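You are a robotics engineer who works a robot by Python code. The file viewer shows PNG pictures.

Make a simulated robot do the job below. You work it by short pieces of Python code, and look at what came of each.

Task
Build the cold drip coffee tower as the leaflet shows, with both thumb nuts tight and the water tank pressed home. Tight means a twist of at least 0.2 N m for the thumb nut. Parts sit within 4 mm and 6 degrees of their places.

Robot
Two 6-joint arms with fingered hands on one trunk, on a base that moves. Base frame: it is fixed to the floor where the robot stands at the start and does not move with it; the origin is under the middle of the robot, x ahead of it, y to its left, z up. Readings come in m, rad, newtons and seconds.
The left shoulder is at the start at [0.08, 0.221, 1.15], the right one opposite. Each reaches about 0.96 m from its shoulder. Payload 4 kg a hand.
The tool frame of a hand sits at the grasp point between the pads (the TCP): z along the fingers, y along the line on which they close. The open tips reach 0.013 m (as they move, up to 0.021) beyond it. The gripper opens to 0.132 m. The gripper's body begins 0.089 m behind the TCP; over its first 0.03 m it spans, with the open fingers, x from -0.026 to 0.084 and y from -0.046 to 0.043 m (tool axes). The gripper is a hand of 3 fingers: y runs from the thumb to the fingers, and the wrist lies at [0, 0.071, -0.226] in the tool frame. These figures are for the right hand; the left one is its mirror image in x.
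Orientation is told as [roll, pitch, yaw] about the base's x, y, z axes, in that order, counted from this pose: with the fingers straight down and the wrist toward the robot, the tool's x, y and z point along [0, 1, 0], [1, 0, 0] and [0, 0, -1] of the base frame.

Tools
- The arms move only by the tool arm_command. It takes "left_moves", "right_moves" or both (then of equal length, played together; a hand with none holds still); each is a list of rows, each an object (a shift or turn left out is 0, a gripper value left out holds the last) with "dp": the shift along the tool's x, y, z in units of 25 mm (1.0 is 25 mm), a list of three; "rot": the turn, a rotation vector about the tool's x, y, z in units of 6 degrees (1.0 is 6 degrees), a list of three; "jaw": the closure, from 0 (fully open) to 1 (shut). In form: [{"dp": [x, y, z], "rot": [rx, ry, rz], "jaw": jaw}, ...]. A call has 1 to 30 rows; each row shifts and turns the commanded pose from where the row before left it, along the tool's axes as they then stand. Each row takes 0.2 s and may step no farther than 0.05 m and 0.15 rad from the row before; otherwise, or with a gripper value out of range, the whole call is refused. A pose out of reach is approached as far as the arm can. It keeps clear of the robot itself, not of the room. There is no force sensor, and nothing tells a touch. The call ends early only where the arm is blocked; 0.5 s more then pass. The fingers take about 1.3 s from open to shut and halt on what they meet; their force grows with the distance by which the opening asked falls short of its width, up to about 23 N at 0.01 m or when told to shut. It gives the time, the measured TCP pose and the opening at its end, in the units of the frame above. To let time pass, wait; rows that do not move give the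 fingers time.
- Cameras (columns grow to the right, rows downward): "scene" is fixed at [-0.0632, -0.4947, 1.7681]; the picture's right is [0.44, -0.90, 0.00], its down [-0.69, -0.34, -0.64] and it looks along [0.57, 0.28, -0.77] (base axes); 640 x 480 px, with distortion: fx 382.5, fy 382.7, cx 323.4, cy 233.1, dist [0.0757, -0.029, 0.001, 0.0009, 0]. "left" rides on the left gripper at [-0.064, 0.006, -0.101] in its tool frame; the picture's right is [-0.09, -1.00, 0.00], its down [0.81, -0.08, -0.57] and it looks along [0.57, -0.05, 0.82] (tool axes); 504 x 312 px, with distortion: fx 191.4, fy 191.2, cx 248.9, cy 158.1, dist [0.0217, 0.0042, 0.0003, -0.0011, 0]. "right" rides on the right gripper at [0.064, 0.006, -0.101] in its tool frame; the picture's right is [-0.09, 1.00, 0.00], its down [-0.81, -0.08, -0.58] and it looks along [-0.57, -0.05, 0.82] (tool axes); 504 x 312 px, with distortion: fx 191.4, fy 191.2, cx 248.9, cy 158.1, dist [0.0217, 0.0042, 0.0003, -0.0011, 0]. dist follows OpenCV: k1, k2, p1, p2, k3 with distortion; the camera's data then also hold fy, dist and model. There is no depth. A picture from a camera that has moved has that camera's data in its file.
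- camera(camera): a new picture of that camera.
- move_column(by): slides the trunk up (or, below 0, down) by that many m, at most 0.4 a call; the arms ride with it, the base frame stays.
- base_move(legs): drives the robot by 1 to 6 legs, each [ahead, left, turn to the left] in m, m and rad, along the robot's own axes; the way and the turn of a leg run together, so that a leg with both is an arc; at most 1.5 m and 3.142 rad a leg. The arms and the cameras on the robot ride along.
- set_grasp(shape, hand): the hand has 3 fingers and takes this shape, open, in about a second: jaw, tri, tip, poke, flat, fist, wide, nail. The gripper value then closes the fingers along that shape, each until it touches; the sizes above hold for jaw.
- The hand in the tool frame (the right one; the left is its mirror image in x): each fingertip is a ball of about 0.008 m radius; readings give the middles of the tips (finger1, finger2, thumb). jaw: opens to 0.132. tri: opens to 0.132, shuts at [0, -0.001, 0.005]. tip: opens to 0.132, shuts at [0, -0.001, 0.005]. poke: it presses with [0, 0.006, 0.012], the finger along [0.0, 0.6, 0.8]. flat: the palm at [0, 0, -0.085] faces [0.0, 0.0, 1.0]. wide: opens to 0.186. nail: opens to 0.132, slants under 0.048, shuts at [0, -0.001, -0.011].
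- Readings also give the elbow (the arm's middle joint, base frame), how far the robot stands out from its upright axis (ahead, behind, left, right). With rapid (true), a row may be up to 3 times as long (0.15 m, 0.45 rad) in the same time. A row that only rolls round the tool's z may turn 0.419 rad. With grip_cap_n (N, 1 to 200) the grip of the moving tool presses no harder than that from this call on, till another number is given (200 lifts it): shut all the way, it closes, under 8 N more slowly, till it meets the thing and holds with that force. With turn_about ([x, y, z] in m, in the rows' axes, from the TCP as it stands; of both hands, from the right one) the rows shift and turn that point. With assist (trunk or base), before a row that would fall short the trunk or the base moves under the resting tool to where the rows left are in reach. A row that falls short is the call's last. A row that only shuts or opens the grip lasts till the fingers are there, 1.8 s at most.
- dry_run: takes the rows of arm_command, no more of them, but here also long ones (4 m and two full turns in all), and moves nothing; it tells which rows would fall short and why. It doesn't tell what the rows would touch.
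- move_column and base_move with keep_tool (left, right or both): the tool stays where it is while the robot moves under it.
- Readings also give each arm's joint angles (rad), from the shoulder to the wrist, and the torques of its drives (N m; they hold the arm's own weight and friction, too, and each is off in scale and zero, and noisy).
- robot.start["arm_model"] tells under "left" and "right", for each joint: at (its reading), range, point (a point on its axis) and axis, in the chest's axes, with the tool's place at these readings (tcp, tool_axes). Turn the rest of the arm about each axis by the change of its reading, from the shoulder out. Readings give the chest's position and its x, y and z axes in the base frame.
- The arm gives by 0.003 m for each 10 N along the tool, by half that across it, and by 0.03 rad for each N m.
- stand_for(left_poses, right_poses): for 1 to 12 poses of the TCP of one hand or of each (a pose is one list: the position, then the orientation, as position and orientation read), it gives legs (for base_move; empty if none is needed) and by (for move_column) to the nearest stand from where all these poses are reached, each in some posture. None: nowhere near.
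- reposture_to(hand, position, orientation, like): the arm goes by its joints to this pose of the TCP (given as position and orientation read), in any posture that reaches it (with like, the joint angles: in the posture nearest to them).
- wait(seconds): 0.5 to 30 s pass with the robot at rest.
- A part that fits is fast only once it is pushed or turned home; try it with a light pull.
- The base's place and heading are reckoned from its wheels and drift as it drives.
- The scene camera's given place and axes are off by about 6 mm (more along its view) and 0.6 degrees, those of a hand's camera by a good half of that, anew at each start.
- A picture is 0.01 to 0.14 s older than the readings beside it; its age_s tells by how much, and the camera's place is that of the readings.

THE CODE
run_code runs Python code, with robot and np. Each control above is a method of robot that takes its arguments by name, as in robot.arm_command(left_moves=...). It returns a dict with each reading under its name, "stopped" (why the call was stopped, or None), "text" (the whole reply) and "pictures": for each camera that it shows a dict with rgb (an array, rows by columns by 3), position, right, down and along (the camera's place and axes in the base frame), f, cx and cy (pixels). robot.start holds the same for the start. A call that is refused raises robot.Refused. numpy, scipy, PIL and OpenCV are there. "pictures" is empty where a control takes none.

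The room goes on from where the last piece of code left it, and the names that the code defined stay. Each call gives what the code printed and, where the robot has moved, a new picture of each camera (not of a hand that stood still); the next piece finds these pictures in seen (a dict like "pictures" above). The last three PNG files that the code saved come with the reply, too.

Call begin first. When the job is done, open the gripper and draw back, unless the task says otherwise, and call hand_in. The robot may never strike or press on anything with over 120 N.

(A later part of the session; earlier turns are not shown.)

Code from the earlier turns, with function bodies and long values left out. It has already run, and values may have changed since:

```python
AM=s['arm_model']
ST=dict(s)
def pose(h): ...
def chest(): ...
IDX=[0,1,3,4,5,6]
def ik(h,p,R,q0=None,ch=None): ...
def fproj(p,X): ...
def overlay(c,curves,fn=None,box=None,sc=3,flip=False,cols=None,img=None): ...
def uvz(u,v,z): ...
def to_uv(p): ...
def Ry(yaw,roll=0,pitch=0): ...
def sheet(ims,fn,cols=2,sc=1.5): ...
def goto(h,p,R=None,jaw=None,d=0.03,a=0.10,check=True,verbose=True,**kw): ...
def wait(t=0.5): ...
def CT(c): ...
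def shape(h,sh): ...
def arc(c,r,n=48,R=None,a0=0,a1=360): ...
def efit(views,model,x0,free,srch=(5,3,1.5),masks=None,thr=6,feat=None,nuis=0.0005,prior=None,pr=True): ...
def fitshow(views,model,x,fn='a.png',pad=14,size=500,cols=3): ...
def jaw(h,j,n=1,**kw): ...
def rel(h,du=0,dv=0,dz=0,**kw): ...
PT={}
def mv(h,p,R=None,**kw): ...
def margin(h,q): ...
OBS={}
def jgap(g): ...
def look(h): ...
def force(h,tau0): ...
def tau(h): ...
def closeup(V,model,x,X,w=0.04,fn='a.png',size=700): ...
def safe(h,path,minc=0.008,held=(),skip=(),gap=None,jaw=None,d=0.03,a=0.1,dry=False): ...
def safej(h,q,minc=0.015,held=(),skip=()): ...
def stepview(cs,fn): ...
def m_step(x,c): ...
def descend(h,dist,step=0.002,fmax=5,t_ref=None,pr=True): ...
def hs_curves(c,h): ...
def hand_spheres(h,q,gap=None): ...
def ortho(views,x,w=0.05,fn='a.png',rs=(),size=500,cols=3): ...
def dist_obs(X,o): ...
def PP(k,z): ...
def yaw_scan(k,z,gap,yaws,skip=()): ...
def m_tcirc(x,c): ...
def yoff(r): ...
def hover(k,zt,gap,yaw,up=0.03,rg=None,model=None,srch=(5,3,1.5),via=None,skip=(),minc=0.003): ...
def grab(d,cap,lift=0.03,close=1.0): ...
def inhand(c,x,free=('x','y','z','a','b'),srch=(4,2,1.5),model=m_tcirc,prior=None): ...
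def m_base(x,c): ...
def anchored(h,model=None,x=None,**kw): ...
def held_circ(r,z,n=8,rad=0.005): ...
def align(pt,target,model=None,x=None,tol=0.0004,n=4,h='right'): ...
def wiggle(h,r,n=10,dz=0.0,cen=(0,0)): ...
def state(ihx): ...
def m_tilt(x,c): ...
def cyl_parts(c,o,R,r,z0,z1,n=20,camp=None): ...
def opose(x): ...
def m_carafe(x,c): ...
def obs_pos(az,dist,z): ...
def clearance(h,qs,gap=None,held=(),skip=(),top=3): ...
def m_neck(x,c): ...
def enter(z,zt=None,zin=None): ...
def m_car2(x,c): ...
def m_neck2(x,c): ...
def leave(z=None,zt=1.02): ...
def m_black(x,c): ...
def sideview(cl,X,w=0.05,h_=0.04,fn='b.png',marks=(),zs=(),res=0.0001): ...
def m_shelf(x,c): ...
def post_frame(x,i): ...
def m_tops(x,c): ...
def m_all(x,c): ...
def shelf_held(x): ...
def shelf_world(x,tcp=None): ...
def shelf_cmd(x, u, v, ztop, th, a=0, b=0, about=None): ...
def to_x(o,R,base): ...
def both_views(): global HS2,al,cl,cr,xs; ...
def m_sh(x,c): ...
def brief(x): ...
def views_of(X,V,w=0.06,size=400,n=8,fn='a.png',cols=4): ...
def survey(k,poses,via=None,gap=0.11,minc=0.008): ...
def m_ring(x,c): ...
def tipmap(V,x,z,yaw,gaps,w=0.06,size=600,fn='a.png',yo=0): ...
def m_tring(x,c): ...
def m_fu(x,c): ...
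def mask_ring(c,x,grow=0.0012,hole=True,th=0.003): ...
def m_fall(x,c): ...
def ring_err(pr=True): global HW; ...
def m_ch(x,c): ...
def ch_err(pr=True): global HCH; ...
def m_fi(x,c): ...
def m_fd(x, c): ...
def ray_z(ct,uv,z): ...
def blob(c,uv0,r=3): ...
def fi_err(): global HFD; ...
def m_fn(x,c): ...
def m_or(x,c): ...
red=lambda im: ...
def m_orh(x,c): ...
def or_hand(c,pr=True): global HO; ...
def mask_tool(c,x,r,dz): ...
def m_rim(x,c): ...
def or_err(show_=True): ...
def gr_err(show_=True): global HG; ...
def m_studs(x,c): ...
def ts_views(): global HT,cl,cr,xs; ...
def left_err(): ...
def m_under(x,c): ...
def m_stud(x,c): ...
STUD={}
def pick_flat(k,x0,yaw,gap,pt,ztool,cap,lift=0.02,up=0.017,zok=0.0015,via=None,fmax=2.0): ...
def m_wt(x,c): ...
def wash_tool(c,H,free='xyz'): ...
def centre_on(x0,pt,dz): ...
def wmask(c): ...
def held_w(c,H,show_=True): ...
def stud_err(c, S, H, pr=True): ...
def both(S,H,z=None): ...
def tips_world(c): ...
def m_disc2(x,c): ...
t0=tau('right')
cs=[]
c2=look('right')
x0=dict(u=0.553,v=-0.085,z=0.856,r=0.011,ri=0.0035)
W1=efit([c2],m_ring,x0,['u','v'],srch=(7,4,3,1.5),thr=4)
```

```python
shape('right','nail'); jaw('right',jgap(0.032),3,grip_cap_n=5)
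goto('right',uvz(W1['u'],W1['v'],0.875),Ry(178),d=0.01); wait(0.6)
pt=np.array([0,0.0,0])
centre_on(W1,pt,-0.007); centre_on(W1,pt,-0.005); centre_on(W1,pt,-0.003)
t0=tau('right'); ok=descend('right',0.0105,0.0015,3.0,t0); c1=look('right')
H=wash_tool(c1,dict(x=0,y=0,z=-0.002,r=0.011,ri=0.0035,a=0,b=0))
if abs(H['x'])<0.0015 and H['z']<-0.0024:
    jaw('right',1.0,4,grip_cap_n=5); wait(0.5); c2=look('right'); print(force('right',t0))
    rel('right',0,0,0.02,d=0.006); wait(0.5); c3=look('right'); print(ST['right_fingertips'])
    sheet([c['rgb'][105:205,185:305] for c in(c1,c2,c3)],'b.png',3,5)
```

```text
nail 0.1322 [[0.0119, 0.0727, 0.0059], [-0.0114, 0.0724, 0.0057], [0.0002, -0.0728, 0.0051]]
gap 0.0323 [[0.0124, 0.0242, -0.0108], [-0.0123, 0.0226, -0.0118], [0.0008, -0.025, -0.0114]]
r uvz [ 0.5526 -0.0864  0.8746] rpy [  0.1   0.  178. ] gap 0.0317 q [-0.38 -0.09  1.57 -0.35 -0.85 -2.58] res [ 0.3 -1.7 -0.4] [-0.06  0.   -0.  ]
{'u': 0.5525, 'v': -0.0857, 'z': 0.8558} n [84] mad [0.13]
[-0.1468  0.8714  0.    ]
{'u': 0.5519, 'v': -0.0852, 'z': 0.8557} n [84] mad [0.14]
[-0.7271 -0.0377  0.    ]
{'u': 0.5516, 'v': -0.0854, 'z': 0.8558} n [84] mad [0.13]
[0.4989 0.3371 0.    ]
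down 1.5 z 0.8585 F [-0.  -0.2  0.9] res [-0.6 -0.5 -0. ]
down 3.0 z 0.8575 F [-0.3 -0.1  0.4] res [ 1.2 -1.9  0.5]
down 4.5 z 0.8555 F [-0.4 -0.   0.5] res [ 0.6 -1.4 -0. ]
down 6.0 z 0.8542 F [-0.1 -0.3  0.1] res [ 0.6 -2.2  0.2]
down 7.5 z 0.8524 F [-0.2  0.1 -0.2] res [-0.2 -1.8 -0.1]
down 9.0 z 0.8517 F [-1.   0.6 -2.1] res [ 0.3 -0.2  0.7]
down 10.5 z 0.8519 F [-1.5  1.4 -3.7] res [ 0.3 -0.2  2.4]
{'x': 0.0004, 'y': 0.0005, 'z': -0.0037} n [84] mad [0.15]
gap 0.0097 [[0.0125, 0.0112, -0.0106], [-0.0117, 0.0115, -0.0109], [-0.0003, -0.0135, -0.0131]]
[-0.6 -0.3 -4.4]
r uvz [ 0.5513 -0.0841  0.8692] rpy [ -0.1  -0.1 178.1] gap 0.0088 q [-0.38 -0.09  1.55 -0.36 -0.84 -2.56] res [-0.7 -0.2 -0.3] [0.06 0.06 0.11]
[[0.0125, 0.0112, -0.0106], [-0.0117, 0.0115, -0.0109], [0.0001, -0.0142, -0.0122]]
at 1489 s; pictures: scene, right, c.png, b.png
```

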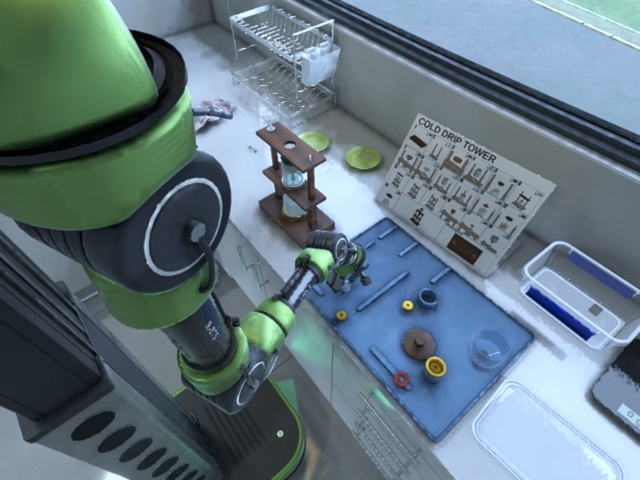

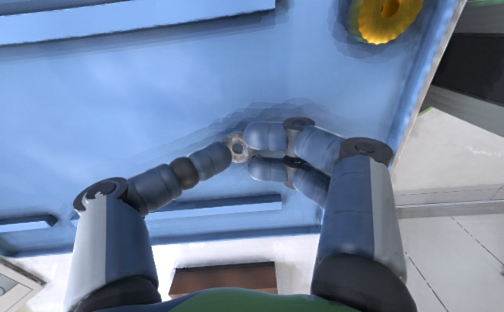

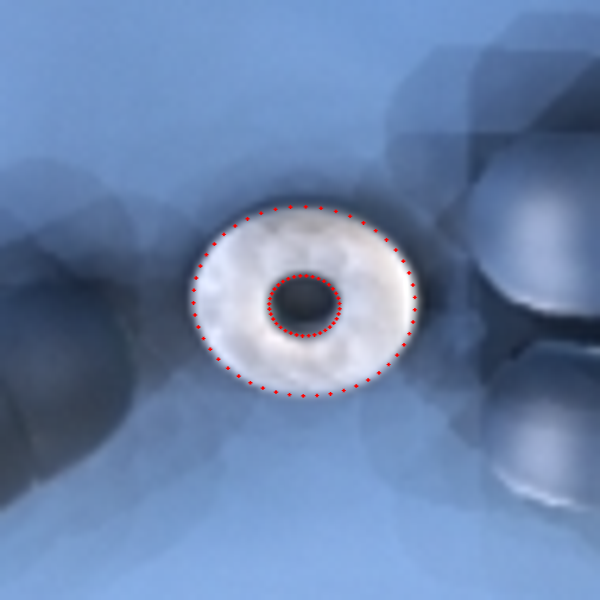

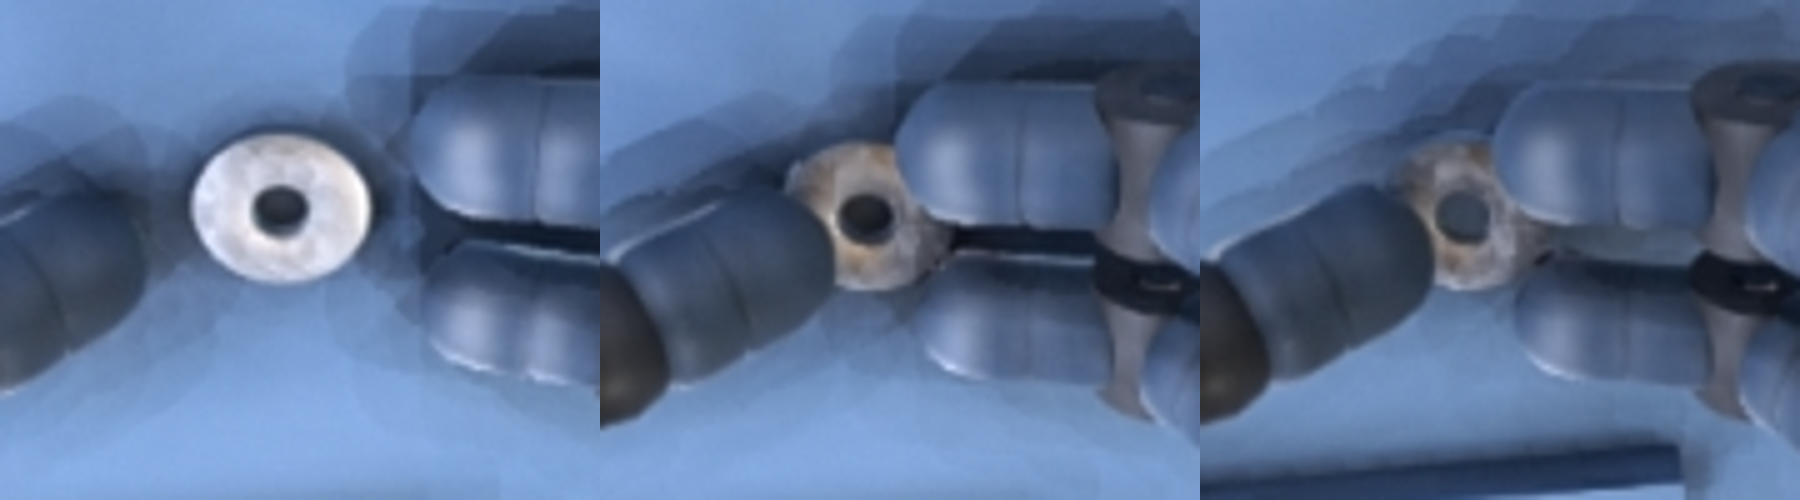

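```python
OBS.pop('t_wash1',None)
ct=CT(c3); ct['mask']=wmask(c3)
HW2=efit([ct],m_tring,dict(x=0,y=-0.001,z=-0.0038,r=0.011,ri=0.0035,a=0,b=0),list('xy'),srch=(3,2,1.5),thr=4)
fitshow([ct],m_tring,HW2,'c.png',pad=20,size=600)
S=STUD[-1]
safe('right',[(uvz(0.555,-0.084,1.0),Ry(178)),(uvz(0.55,0.0,1.2),Ry(172)),(uvz(S['u'],S['v'],1.2),Ry(170)),(uvz(S['u'],S['v'],1.176),Ry(170))],d=0.02,gap=0.01,minc=0.002)
wait(0.8); c=look('right'); cl=look('left'); print(ST['right_fingertips'])
a,e=stud_err(c,S,HW2)
P=[l[0] for l in m_stud(S,a)]+[arc(uvz(S['u'],S['v'],1.139),0.004,16)[0]]
overlay(a,P,'a.png',(205,100,275,170),12)
sideview(cl,uvz(S['u'],S['v'],1.16),0.04,0.03,'b.png',marks=(0.003,0.011),zs=(1.139,1.1546));
```

```text
{'x': -0.0002, 'y': -0.0019} n [63] mad [0.3]
[('stud-1', 'tip', 0.011), ('topshelf', 'tip', 0.024), ('counter', 'tip', 0.028)] margin 0.17
r uvz [0.6048 0.1353 1.1755] rpy [  0.1  -0.2 170. ] gap 0.0079 q [-0.76  0.49  1.7  -0.55 -1.71 -2.42] res [ 0.9  1.  -0.5] [-0.02  0.24  0.03]
[[0.0125, 0.0112, -0.0106], [-0.0126, 0.0118, -0.0101], [0.0006, -0.0138, -0.0125]]
anchor right [ 0.   0.7 -0.1]
stud - washer top [ -3.3   0.9 -26.5]
picture right = [-0.8817 -0.4718  0.    ]
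at 1496 s; pictures: scene, right, c.png, a.png, b.png
```

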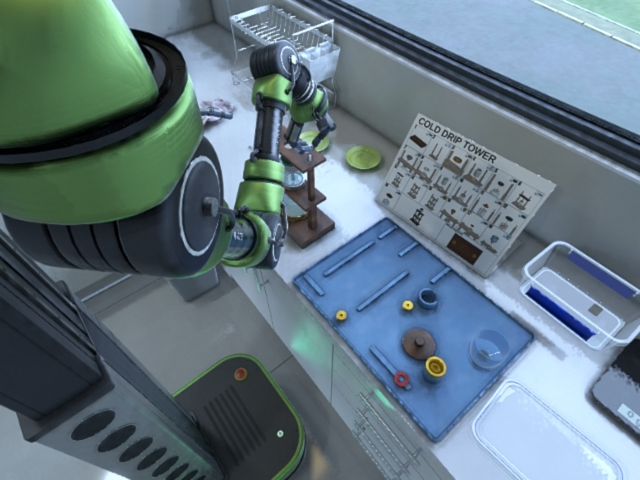

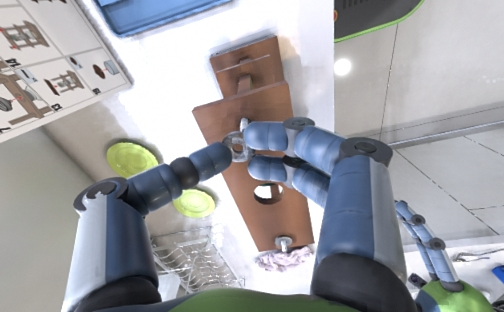

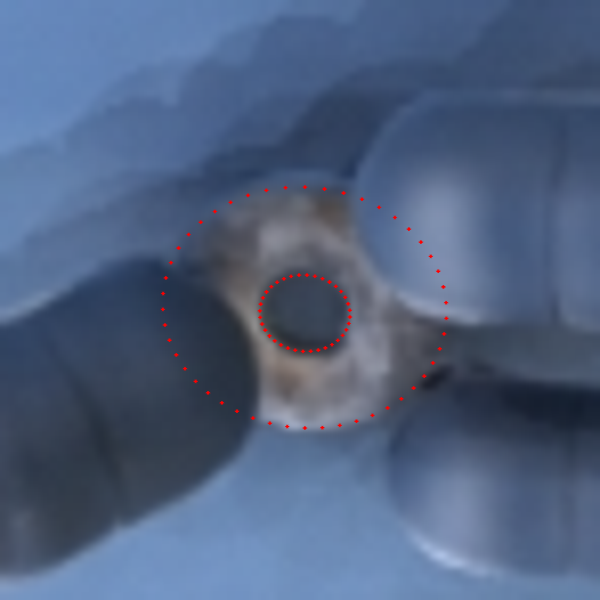

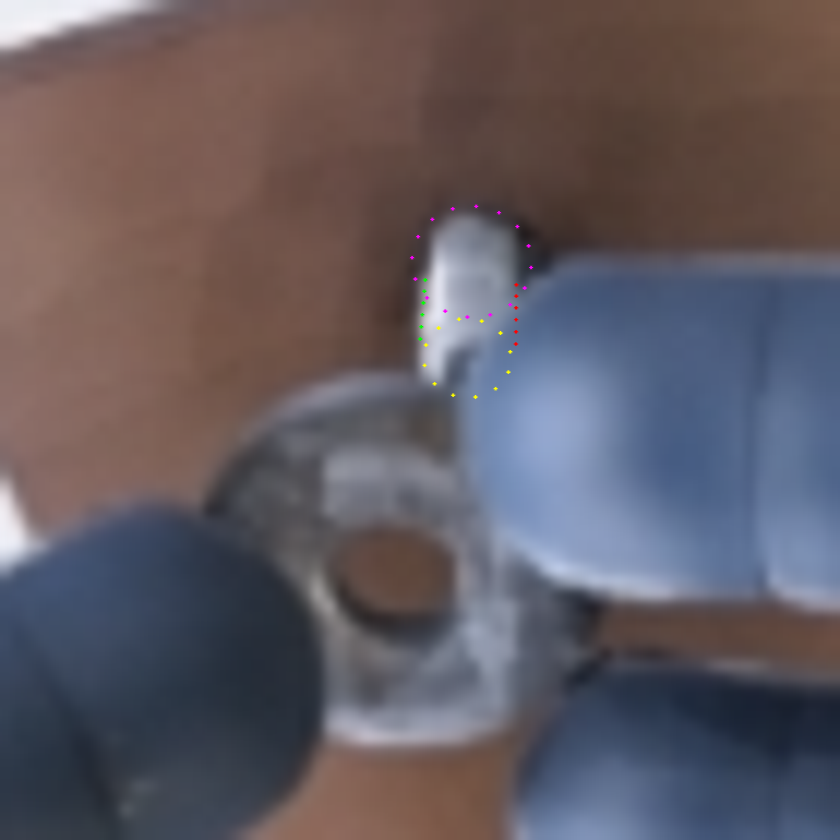

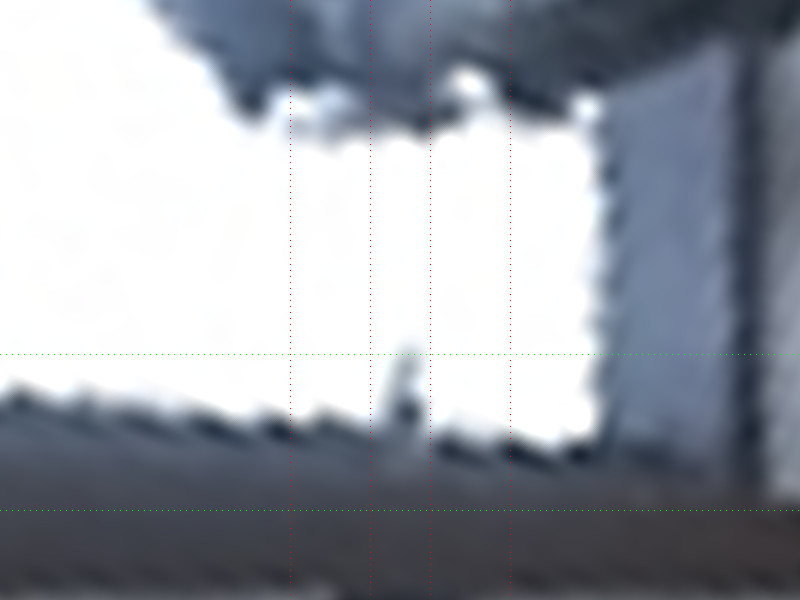

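```python
S['z']=1.1546
rel('right',-0.0028,0.0005,-0.014,d=0.005,verbose=False); c,cl,e=both(S,HW2)
rel('right',e[0]*0.0008,e[1]*0.0008,(e[2]+5.0)/1e3,d=0.003,verbose=False); c,cl,e=both(S,HW2)
```

```text
anchor right [0.8 0.1 0.2]
stud - washer top [ -0.2   0.7 -11.4]
picture right = [-0.8817 -0.4719  0.    ]
anchor right [-0.2  0.1 -0.2]
stud - washer top [ 0.2  0.2 -5.7]
picture right = [-0.8817 -0.4719  0.    ]
at 1499 s; pictures: scene, right, a.png, b.png
```

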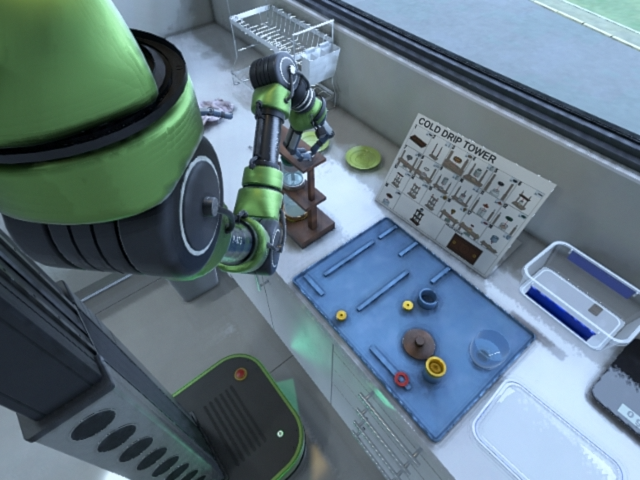

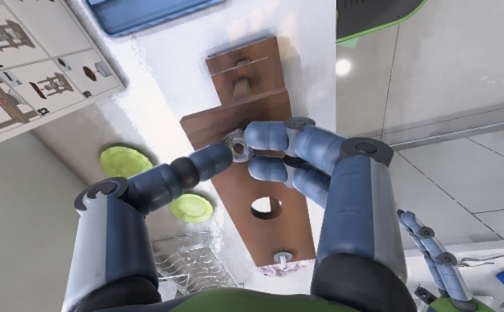

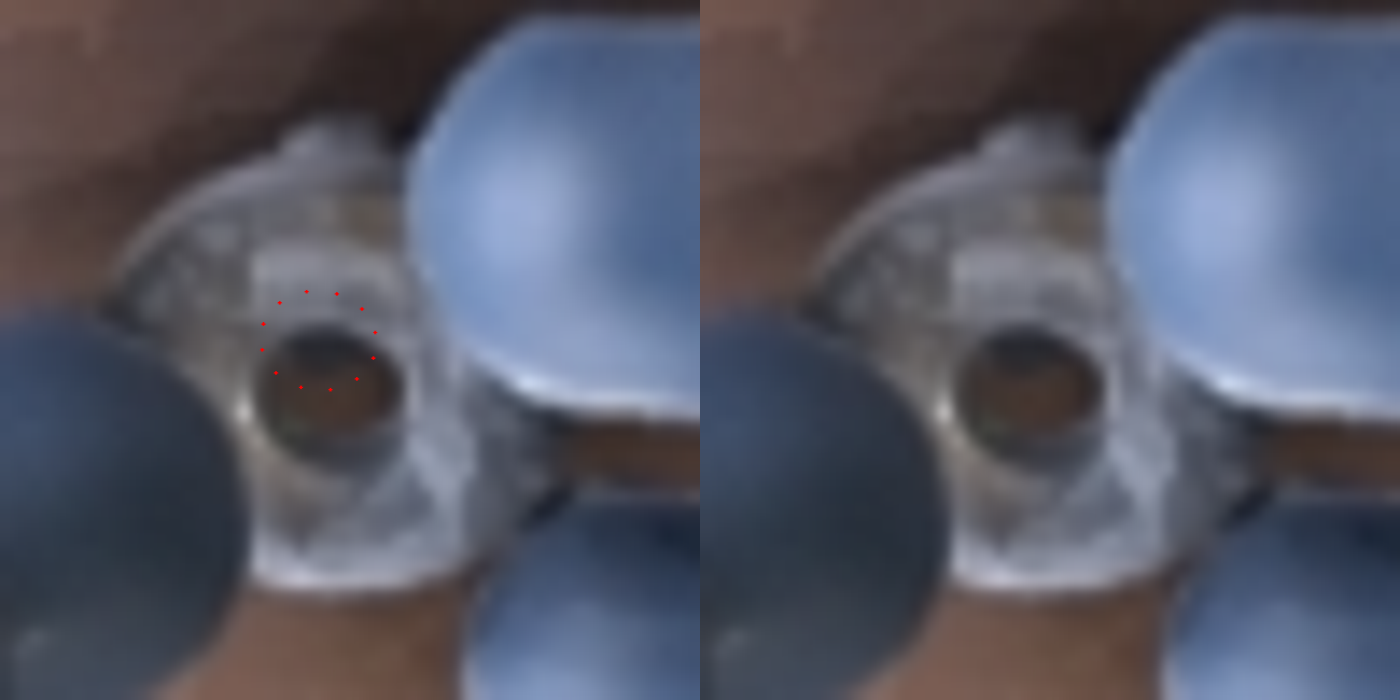

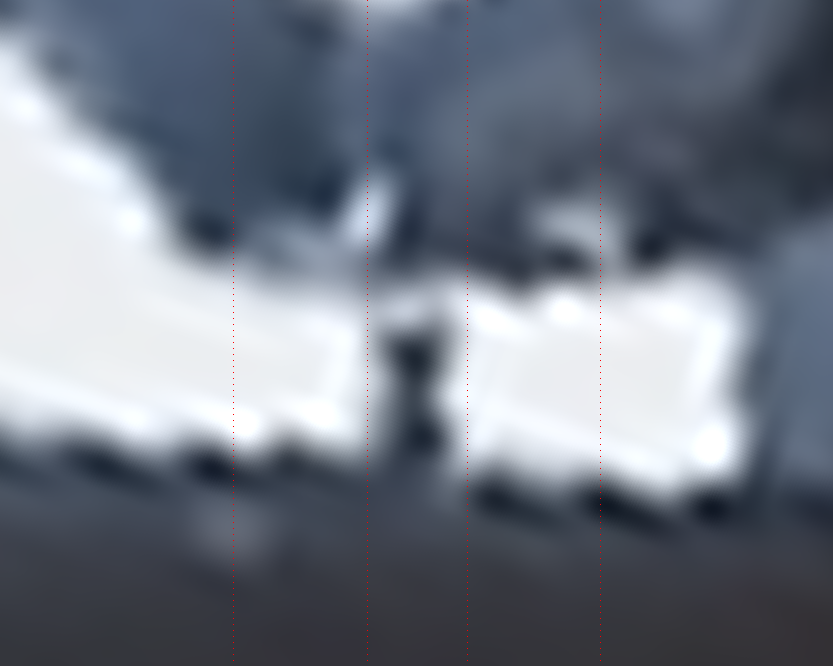

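```python
t0=tau('right'); rel('right',0.0001,-0.0002,0,verbose=False); descend('right',0.003,0.0015,2.5,t0); c,cl,e=both(S,HW2)
```

```text
down 1.5 z 1.156 F [ 0.6 -0.1 -1. ] res [ 0.5 -1.   2.1]
down 3.0 z 1.1536 F [ 0.9 -0.2 -1.1] res [ 0.3 -1.6  1.2]
anchor right [-0.  -0.7 -0.4]
stud - washer top [ 0.5 -0.1 -3.5]
picture right = [-0.8817 -0.4718  0.    ]
at 1502 s; pictures: scene, a.png, b.png
```

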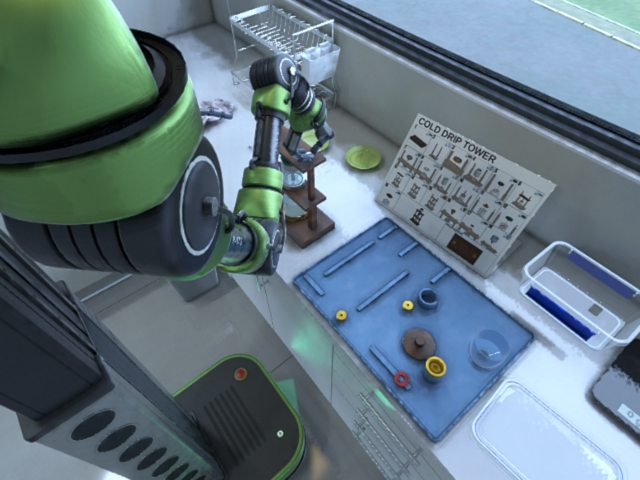

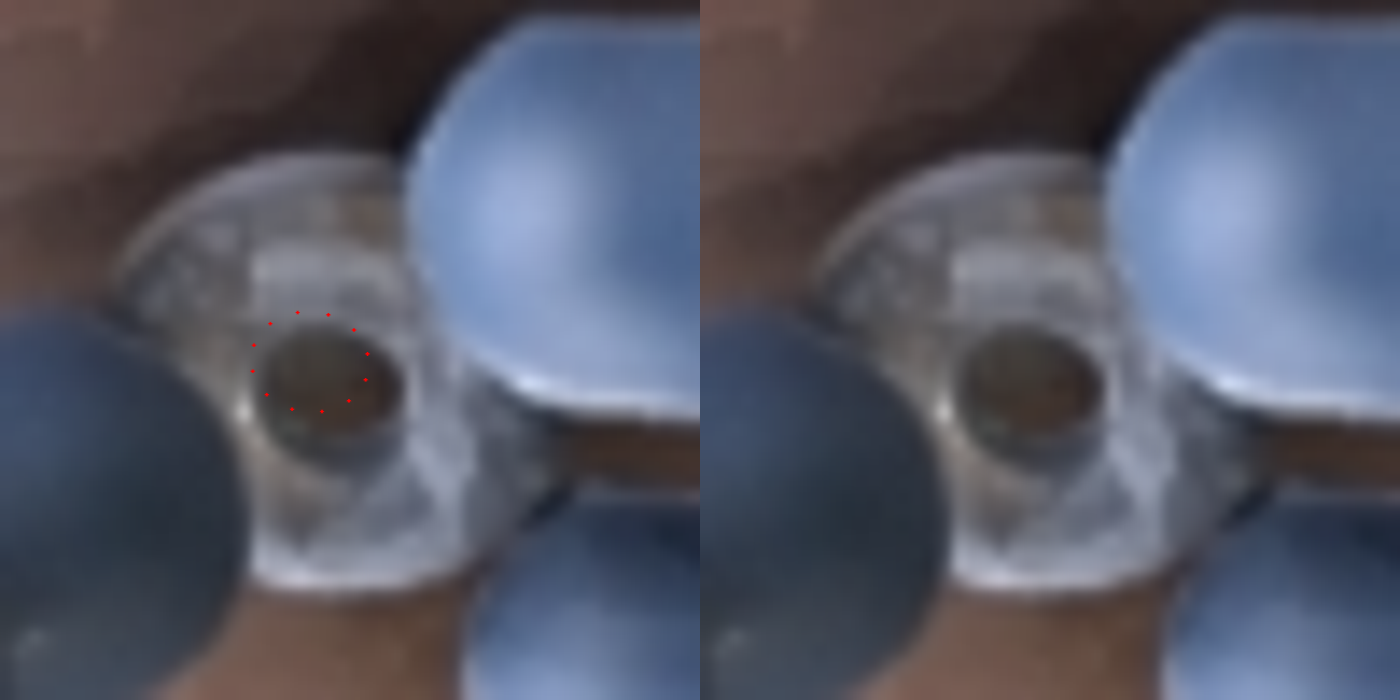

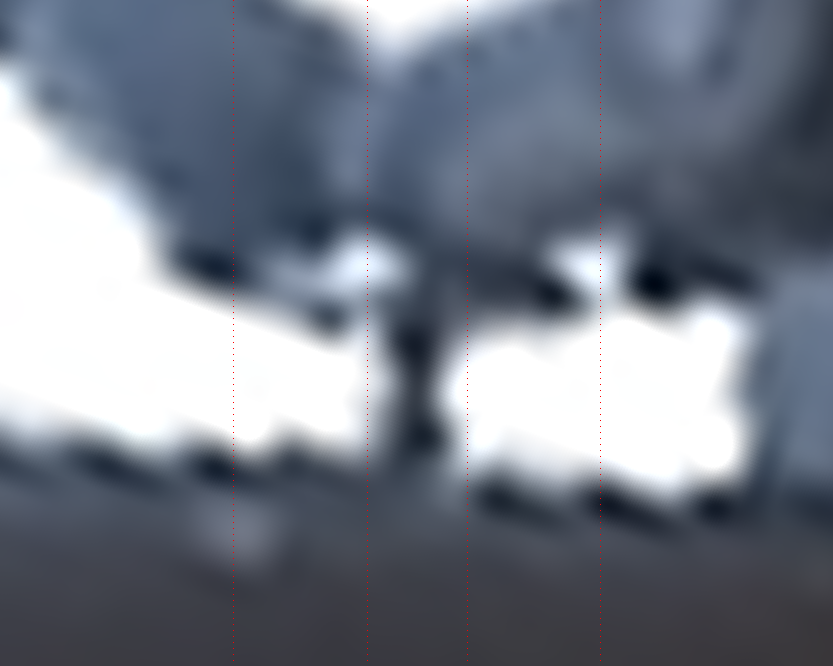

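```python
rel('right',0.0006,-0.0002,0,verbose=False); descend('right',0.0045,0.0015,3.0,t0); c,cl,e=both(S,HW2); print(ST['right_fingertips'])
```

```text
down 1.5 z 1.1538 F [ 0.1 -0.3 -0.8] res [-0.1 -1.4  2.9]
down 3.0 z 1.1515 F [ 0.5 -0.  -1. ] res [ 0.7 -1.2  2.1]
down 4.5 z 1.1503 F [ 0.3 -0.3 -0.7] res [-0.5 -1.7  2.4]
anchor right [-0.1 -0.1 -0. ]
stud - washer top [-0.3  0.4  0.7]
picture right = [-0.8817 -0.4719  0.    ]
[[0.0123, 0.0109, -0.01], [-0.0126, 0.0118, -0.0101], [0.0006, -0.0138, -0.0125]]
at 1507 s; pictures: scene, right, a.png, b.png
```

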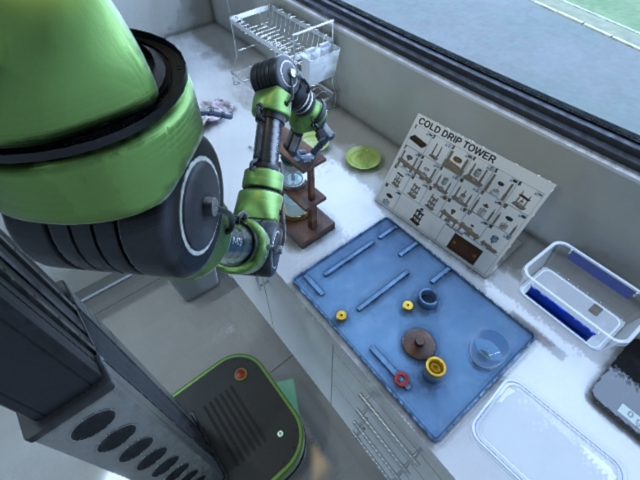

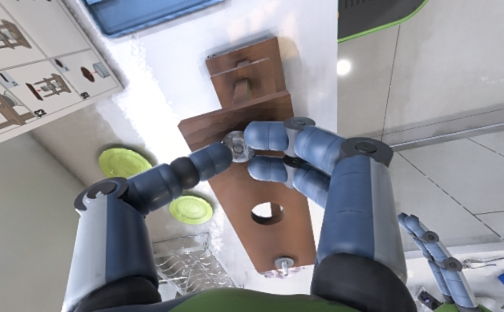

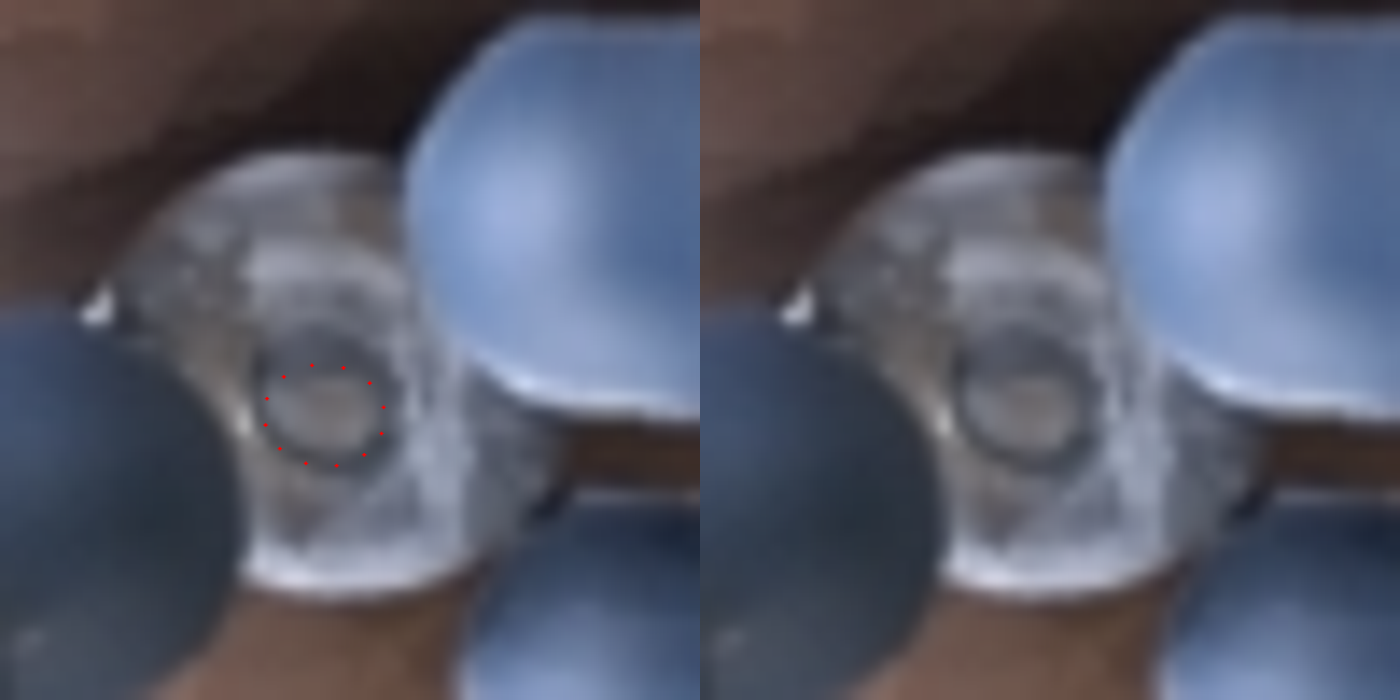

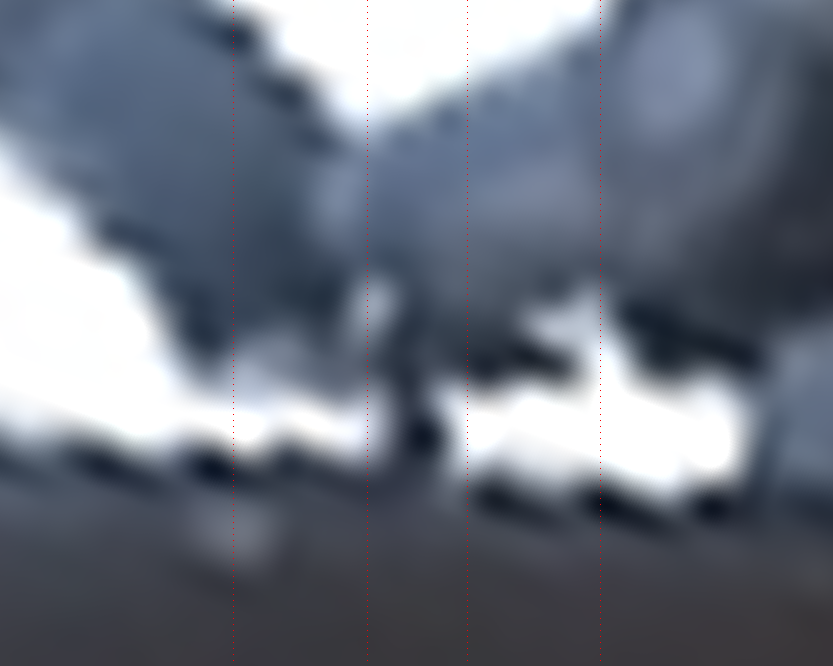

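```python
ok=descend('right',0.010,0.002,3.5,t0); c1=look('right')
jaw('right',jgap(0.03),3); wait(0.5); c2=look('right'); rel('right',0,0,0.03,d=0.01); wait(0.6); c3=look('right')
sheet([c['rgb'][95:195,185:305] for c in(c1,c2,c3)],'a.png',3,5)
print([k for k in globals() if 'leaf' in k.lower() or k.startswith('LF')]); import os; print(os.listdir('.'))
```

```text
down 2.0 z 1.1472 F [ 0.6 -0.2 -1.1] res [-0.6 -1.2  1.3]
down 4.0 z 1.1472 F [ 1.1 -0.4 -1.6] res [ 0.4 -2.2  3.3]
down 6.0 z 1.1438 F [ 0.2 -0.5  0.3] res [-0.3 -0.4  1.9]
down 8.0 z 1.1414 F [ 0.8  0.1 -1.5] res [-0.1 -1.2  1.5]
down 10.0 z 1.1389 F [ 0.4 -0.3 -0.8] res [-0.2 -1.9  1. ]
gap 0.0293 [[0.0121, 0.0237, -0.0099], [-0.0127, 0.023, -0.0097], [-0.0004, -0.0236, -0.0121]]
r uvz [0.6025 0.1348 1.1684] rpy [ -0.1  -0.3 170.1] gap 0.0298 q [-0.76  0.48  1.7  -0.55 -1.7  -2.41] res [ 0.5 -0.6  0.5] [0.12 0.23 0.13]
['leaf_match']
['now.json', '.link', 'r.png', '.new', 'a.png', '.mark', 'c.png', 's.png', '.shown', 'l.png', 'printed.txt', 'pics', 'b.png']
at 1517 s; pictures: scene, right, a.png
```

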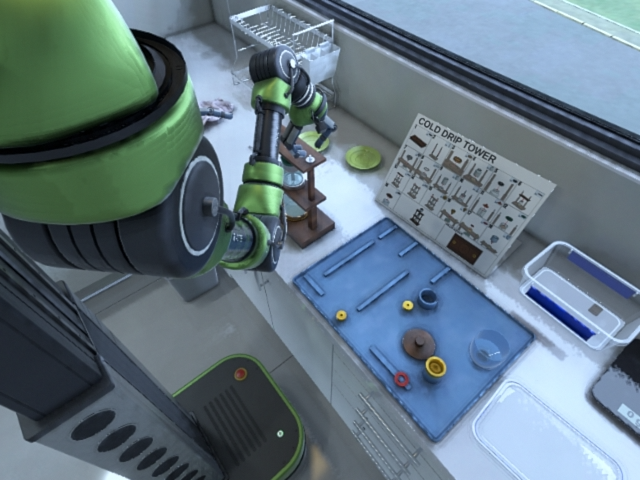

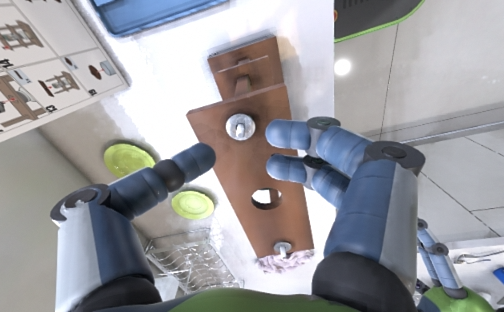

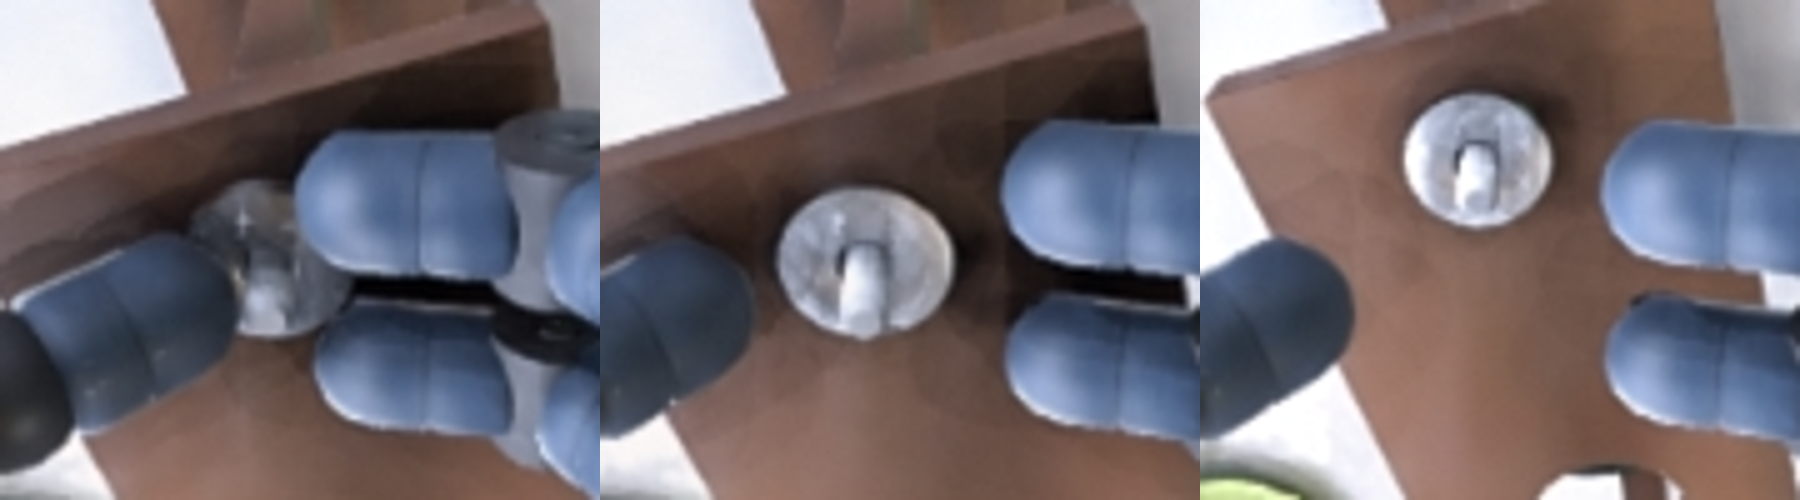

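```python
print(np.array(AM['right']['range'])[IDX].round(2), chest()[0])
def yaw_range(h,u,v,z,yaw0,q0=None,ch=None,mm=0.03,tilt=None):
    out=[]
    q00,e=ik(h,uvz(u,v,z),Ry(yaw0),q0,ch)
    if e>1e-4: return None
    for sg in(-1,1):
        q=q00.copy(); y=yaw0
        while abs(y-yaw0)<360:
            q2,e=ik(h,uvz(u,v,z),Ry(y+sg*4),q,ch)
            if e>1e-4 or margin(h,q2)<mm or np.abs(q2-q).max()>0.5: break
            q=q2; y+=sg*4
        out.append((y,q[IDX].round(2)))
    return out
for s in(1,-1):
    print(s,yaw_range('right',STUD[s]['u'],STUD[s]['v'],1.158,175))
c_,C_=chest()
for s in(1,-1):
    print('trunk up',s,yaw_range('right',STUD[s]['u'],STUD[s]['v'],1.158,175,ch=(c_+[0,0,0.038],C_)))
```

```text
[[-1.87  1.87]
 [-1.15  2.16]
 [ 0.03  2.57]
 [-2.86  2.86]
 [-2.01  2.01]
 [-3.    3.  ]] [ 0.0845 -0.0233  1.5477]
1 [(119, array([-0.96,  1.18,  0.33, -0.64, -1.81, -1.18])), (219, array([-0.88,  0.71,  1.25, -0.14, -1.28, -2.94]))]
-1 [(135, array([-0.79,  0.57,  1.5 , -0.76, -1.95, -1.91])), (207, array([-0.69,  0.41,  1.76, -0.14, -1.49, -2.96]))]
trunk up 1 [(127, array([-0.96,  1.15,  0.28, -0.66, -1.66, -1.24])), (219, array([-0.88,  0.68,  1.19, -0.14, -1.19, -2.93]))]
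trunk up -1 [(127, array([-0.78,  0.56,  1.4 , -0.75, -1.95, -1.73])), (207, array([-0.69,  0.37,  1.71, -0.14, -1.4 , -2.95]))]
at 1517 s; pictures: none, as the robot has not moved
```

```python
safe('right',[(uvz(S['u'],S['v'],1.2),Ry(170)),(uvz(0.55,0.0,1.2),Ry(170)),(uvz(0.50,-0.12,1.0),Ry(170))],d=0.03,gap=0.03,minc=0.002)
shape('right','jaw')
print(brief(PT['nut1']),brief(PT['nut2']))
V=survey('nut1',[(0,0,0.895,170),(0,-0.05,0.885,170),(0,0,0.895,130),(-0.03,-0.025,0.885,120)],gap=0.09,minc=0.004)
X=PP('nut1',0.865); ims=[]
for c in V:
    uv,z=fproj(c,X); r=0.025*c['f']/z; ims.append(overlay(c,[],None,(uv[0]-r,uv[1]-r,uv[0]+r,uv[1]+r),480/(2*r),flip=True))
sheet(ims,'a.png',4,1)
```

```text
[('stud-1', 'tip', 0.023), ('topshelf', 'tip', 0.032), ('postu-1', 'tip', 0.045)] margin 0.16
r uvz [ 0.5    -0.1213  1.0007] rpy [ -0.1  -0.1 169.7] gap 0.0298 q [-0.36 -0.26  2.09 -0.36 -1.23 -2.58] res [ 0.  -1.3  0.7] [ 0.07  0.05 -0.31]
jaw 0.1305 [[0.0116, 0.0728, 0.0062], [-0.013, 0.073, 0.0065], [-0.0004, -0.0713, 0.0052]]
{'u': 0.4797, 'v': -0.1413, 'z': 0.8721, 'r': 0.0126} {'u': 0.6335, 'v': -0.2301, 'z': 0.8715, 'r': 0.0127}
[('t_rim', 'tip', 0.024), ('counter', 'tip', 0.032), ('t_nut1', 'tip', 0.036)] margin 0.43
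r uvz [ 0.479  -0.1424  0.8952] rpy [ -0.1  -0.2 169.6] gap 0.0917 q [-0.31 -0.32  1.83 -0.4  -0.91 -2.5 ] res [-0.7 -1.1  0.2] [ 0.09  0.16 -0.37]
[('t_rim', 'tip', 0.015), ('counter', 'tip', 0.022), ('t_nut1', 'tip', 0.033)] margin 0.27
r uvz [ 0.48   -0.1913  0.8873] rpy [  0.1   0.  170.2] gap 0.0916 q [-0.12 -0.34  1.82 -0.25 -0.82 -2.74] res [0.3 0.1 2.3] [-0.06  0.01  0.2 ]
[('t_rim', 'tip', 0.015), ('t_nut1', 'tip', 0.024), ('counter', 'tip', 0.024)] margin 0.49
r uvz [ 0.4793 -0.1437  0.8952] rpy [ -0.2   0.3 129.9] gap 0.0916 q [-0.42 -0.22  1.75 -0.69 -1.36 -1.75] res [-0.4 -2.3  0.2] [-0.11 -0.32 -0.13]
[('t_rim', 'tip', 0.013), ('counter', 'tip', 0.022), ('t_nut1', 'tip', 0.033)] margin 0.59
r uvz [ 0.4499 -0.1648  0.8843] rpy [ -0.1   0.2 120. ] gap 0.0916 q [-0.4  -0.28  1.76 -0.7  -1.43 -1.6 ] res [ 0.2  1.6 -0.7] [-0.17 -0.16 -0.05]
at 1530 s; pictures: scene, right, a.png
```

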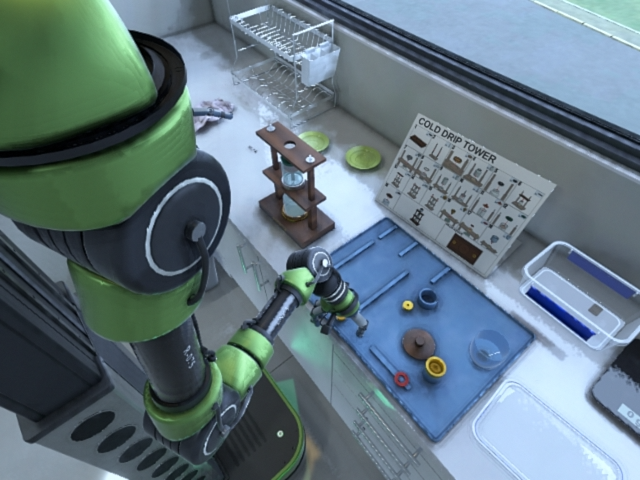

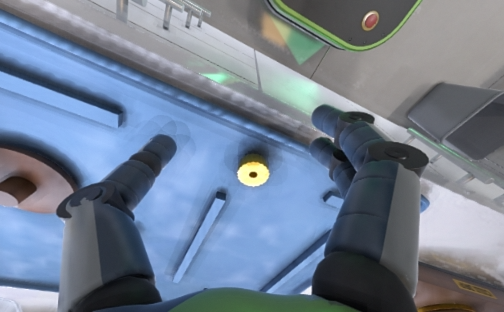

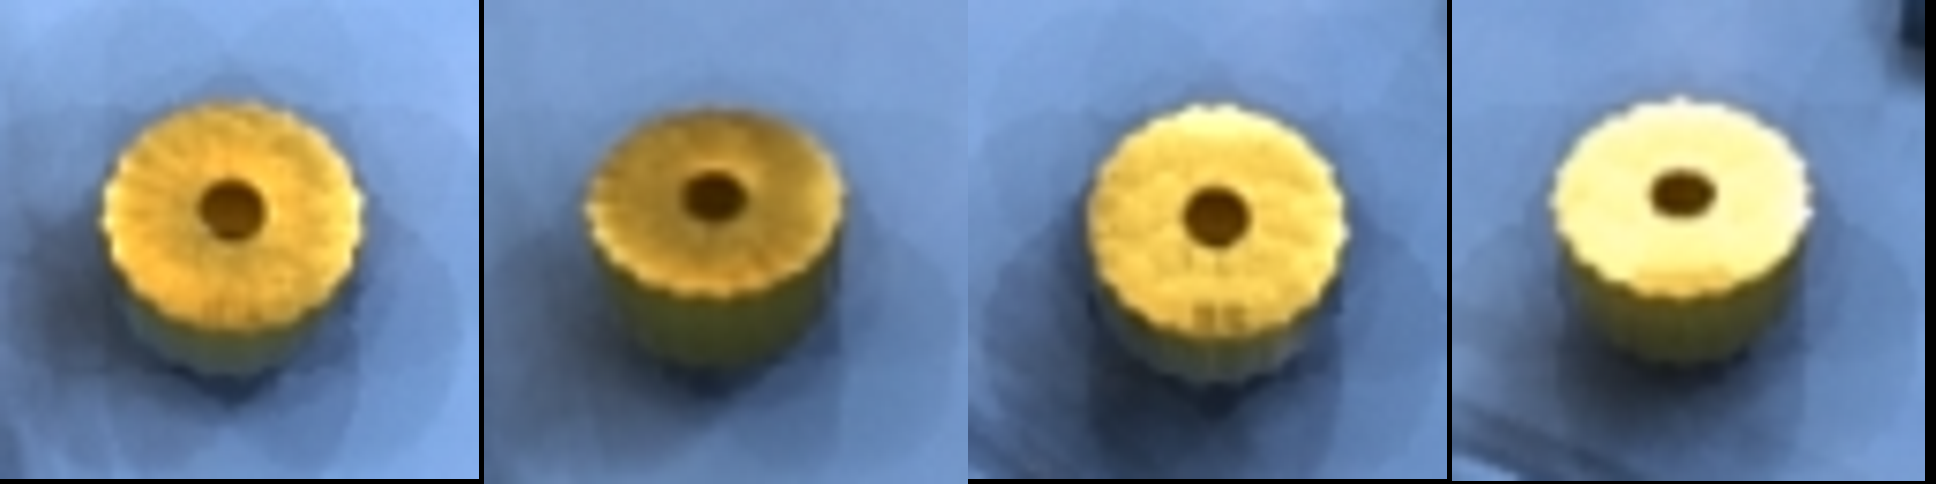

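```python
N1=efit(V,m_ring,dict(u=0.4797,v=-0.1413,z=0.872,r=0.0126,ri=0.0033),['u','v','z','r','ri'],srch=(3,2,1.5),thr=4)
def m_nutb(x,c):
    return m_ring(x,c)+[arc(uvz(x['u'],x['v'],z),r,36) for z,r in((x['z']-0.012,x['r']),(0.854,0.007))]
closeup(V,m_nutb,N1,uvz(N1['u'],N1['v'],0.865),0.022,'a.png',480)
```

```text
{'u': 0.4791, 'v': -0.1425, 'z': 0.8719, 'r': 0.0126, 'ri': 0.0032} n [84, 84, 84, 84] mad [0.13, 0.12, 0.12, 0.13]
at 1530 s; pictures: a.png
```

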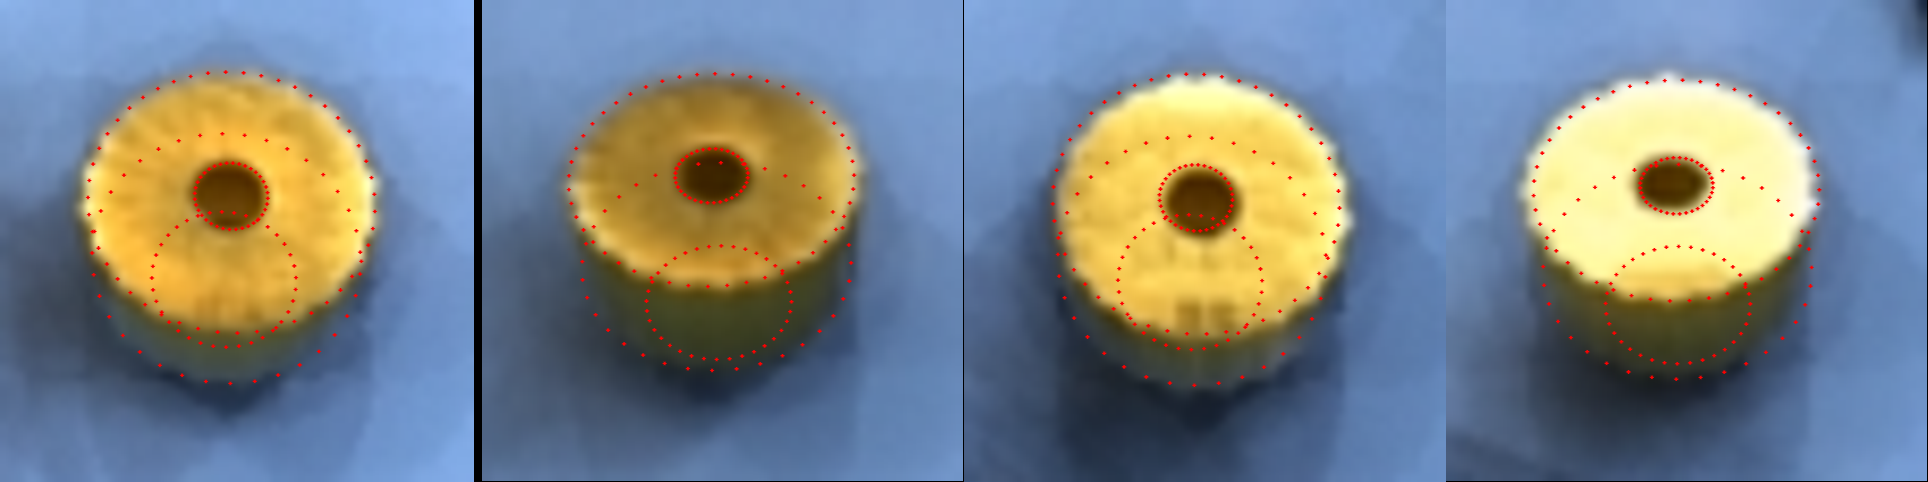

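```python
PT['nut1'].update(u=N1['u'],v=N1['v'],z=N1['z'],r=0.0126)
def pick_nut(k,N,yaw,via=None):
    R=Ry(yaw); pt=np.array([0,0.0012,0]); zt=N['z']-0.0062+0.0045
    safe('right',(via or [])+[(PP(k,zt+0.05)-R@pt,R)],jaw=jgap(0.038),skip=('t_'+k,),minc=0.004,d=0.025); jaw('right',jgap(0.038),2)
    safe('right',[(PP(k,zt+0.02)-R@pt,R)],minc=0.002,skip=('t_'+k,),d=0.015); wait(0.6)
    centre_on(N,pt,-0.006); centre_on(N,pt,-0.006); t0=tau('right')
    ok=descend('right',pose('right')[0][2]-zt,0.003,3,t0); c1=look('right')
    H=wash_tool(c1,dict(x=0,y=0.001,z=-0.0017,r=N['r'],ri=N['ri'],a=0,b=0))
    return H,c1
H,c1=pick_nut('nut1',N1,112)
```

```text
[('t_rim', 'tip', 0.021), ('counter', 'tip', 0.033), ('t_lid', 'tip', 0.102)] margin 0.39
r uvz [ 0.4785 -0.1427  0.9211] rpy [  0.1  -0.1 112.1] gap 0.0416 q [-0.43 -0.18  1.78 -0.7  -1.63 -1.56] res [-1.1  0.9  0.9] [0.08 0.1  0.11]
gap 0.0397 [[0.0117, 0.0271, 0.0045], [-0.0118, 0.0279, 0.0049], [-0.0002, -0.0289, 0.0044]]
[('t_rim', 'tip', 0.017), ('counter', 'tip', 0.027), ('t_lid', 'knuckle', 0.117)] margin 0.42
r uvz [ 0.4799 -0.1439  0.8902] rpy [  0.1  -0.1 112.1] gap 0.0393 q [-0.42 -0.17  1.68 -0.7  -1.56 -1.51] res [ 0.3 -0.2  0. ] [0.08 0.1  0.11]
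{'u': 0.4795, 'v': -0.142, 'z': 0.872} n [83] mad [0.12]
[0.8079 1.0441 0.    ]
{'u': 0.4794, 'v': -0.141, 'z': 0.8716} n [84] mad [0.12]
[-1.4447 -0.6071  0.    ]
down 3.0 z 0.8753 F [ 0.4 -0.3 -0.9] res [0.6 0.2 0.1]
down 6.0 z 0.8732 F [0.1 0.4 0.2] res [0.2 1.  1. ]
down 7.9 z 0.8703 F [ 0.8 -0.2 -1.2] res [-0.   0.1  0. ]
{'x': -0.0003, 'y': 0.0009, 'z': -0.0021} n [84] mad [0.12]
at 1540 s; pictures: scene, right, c.png
```

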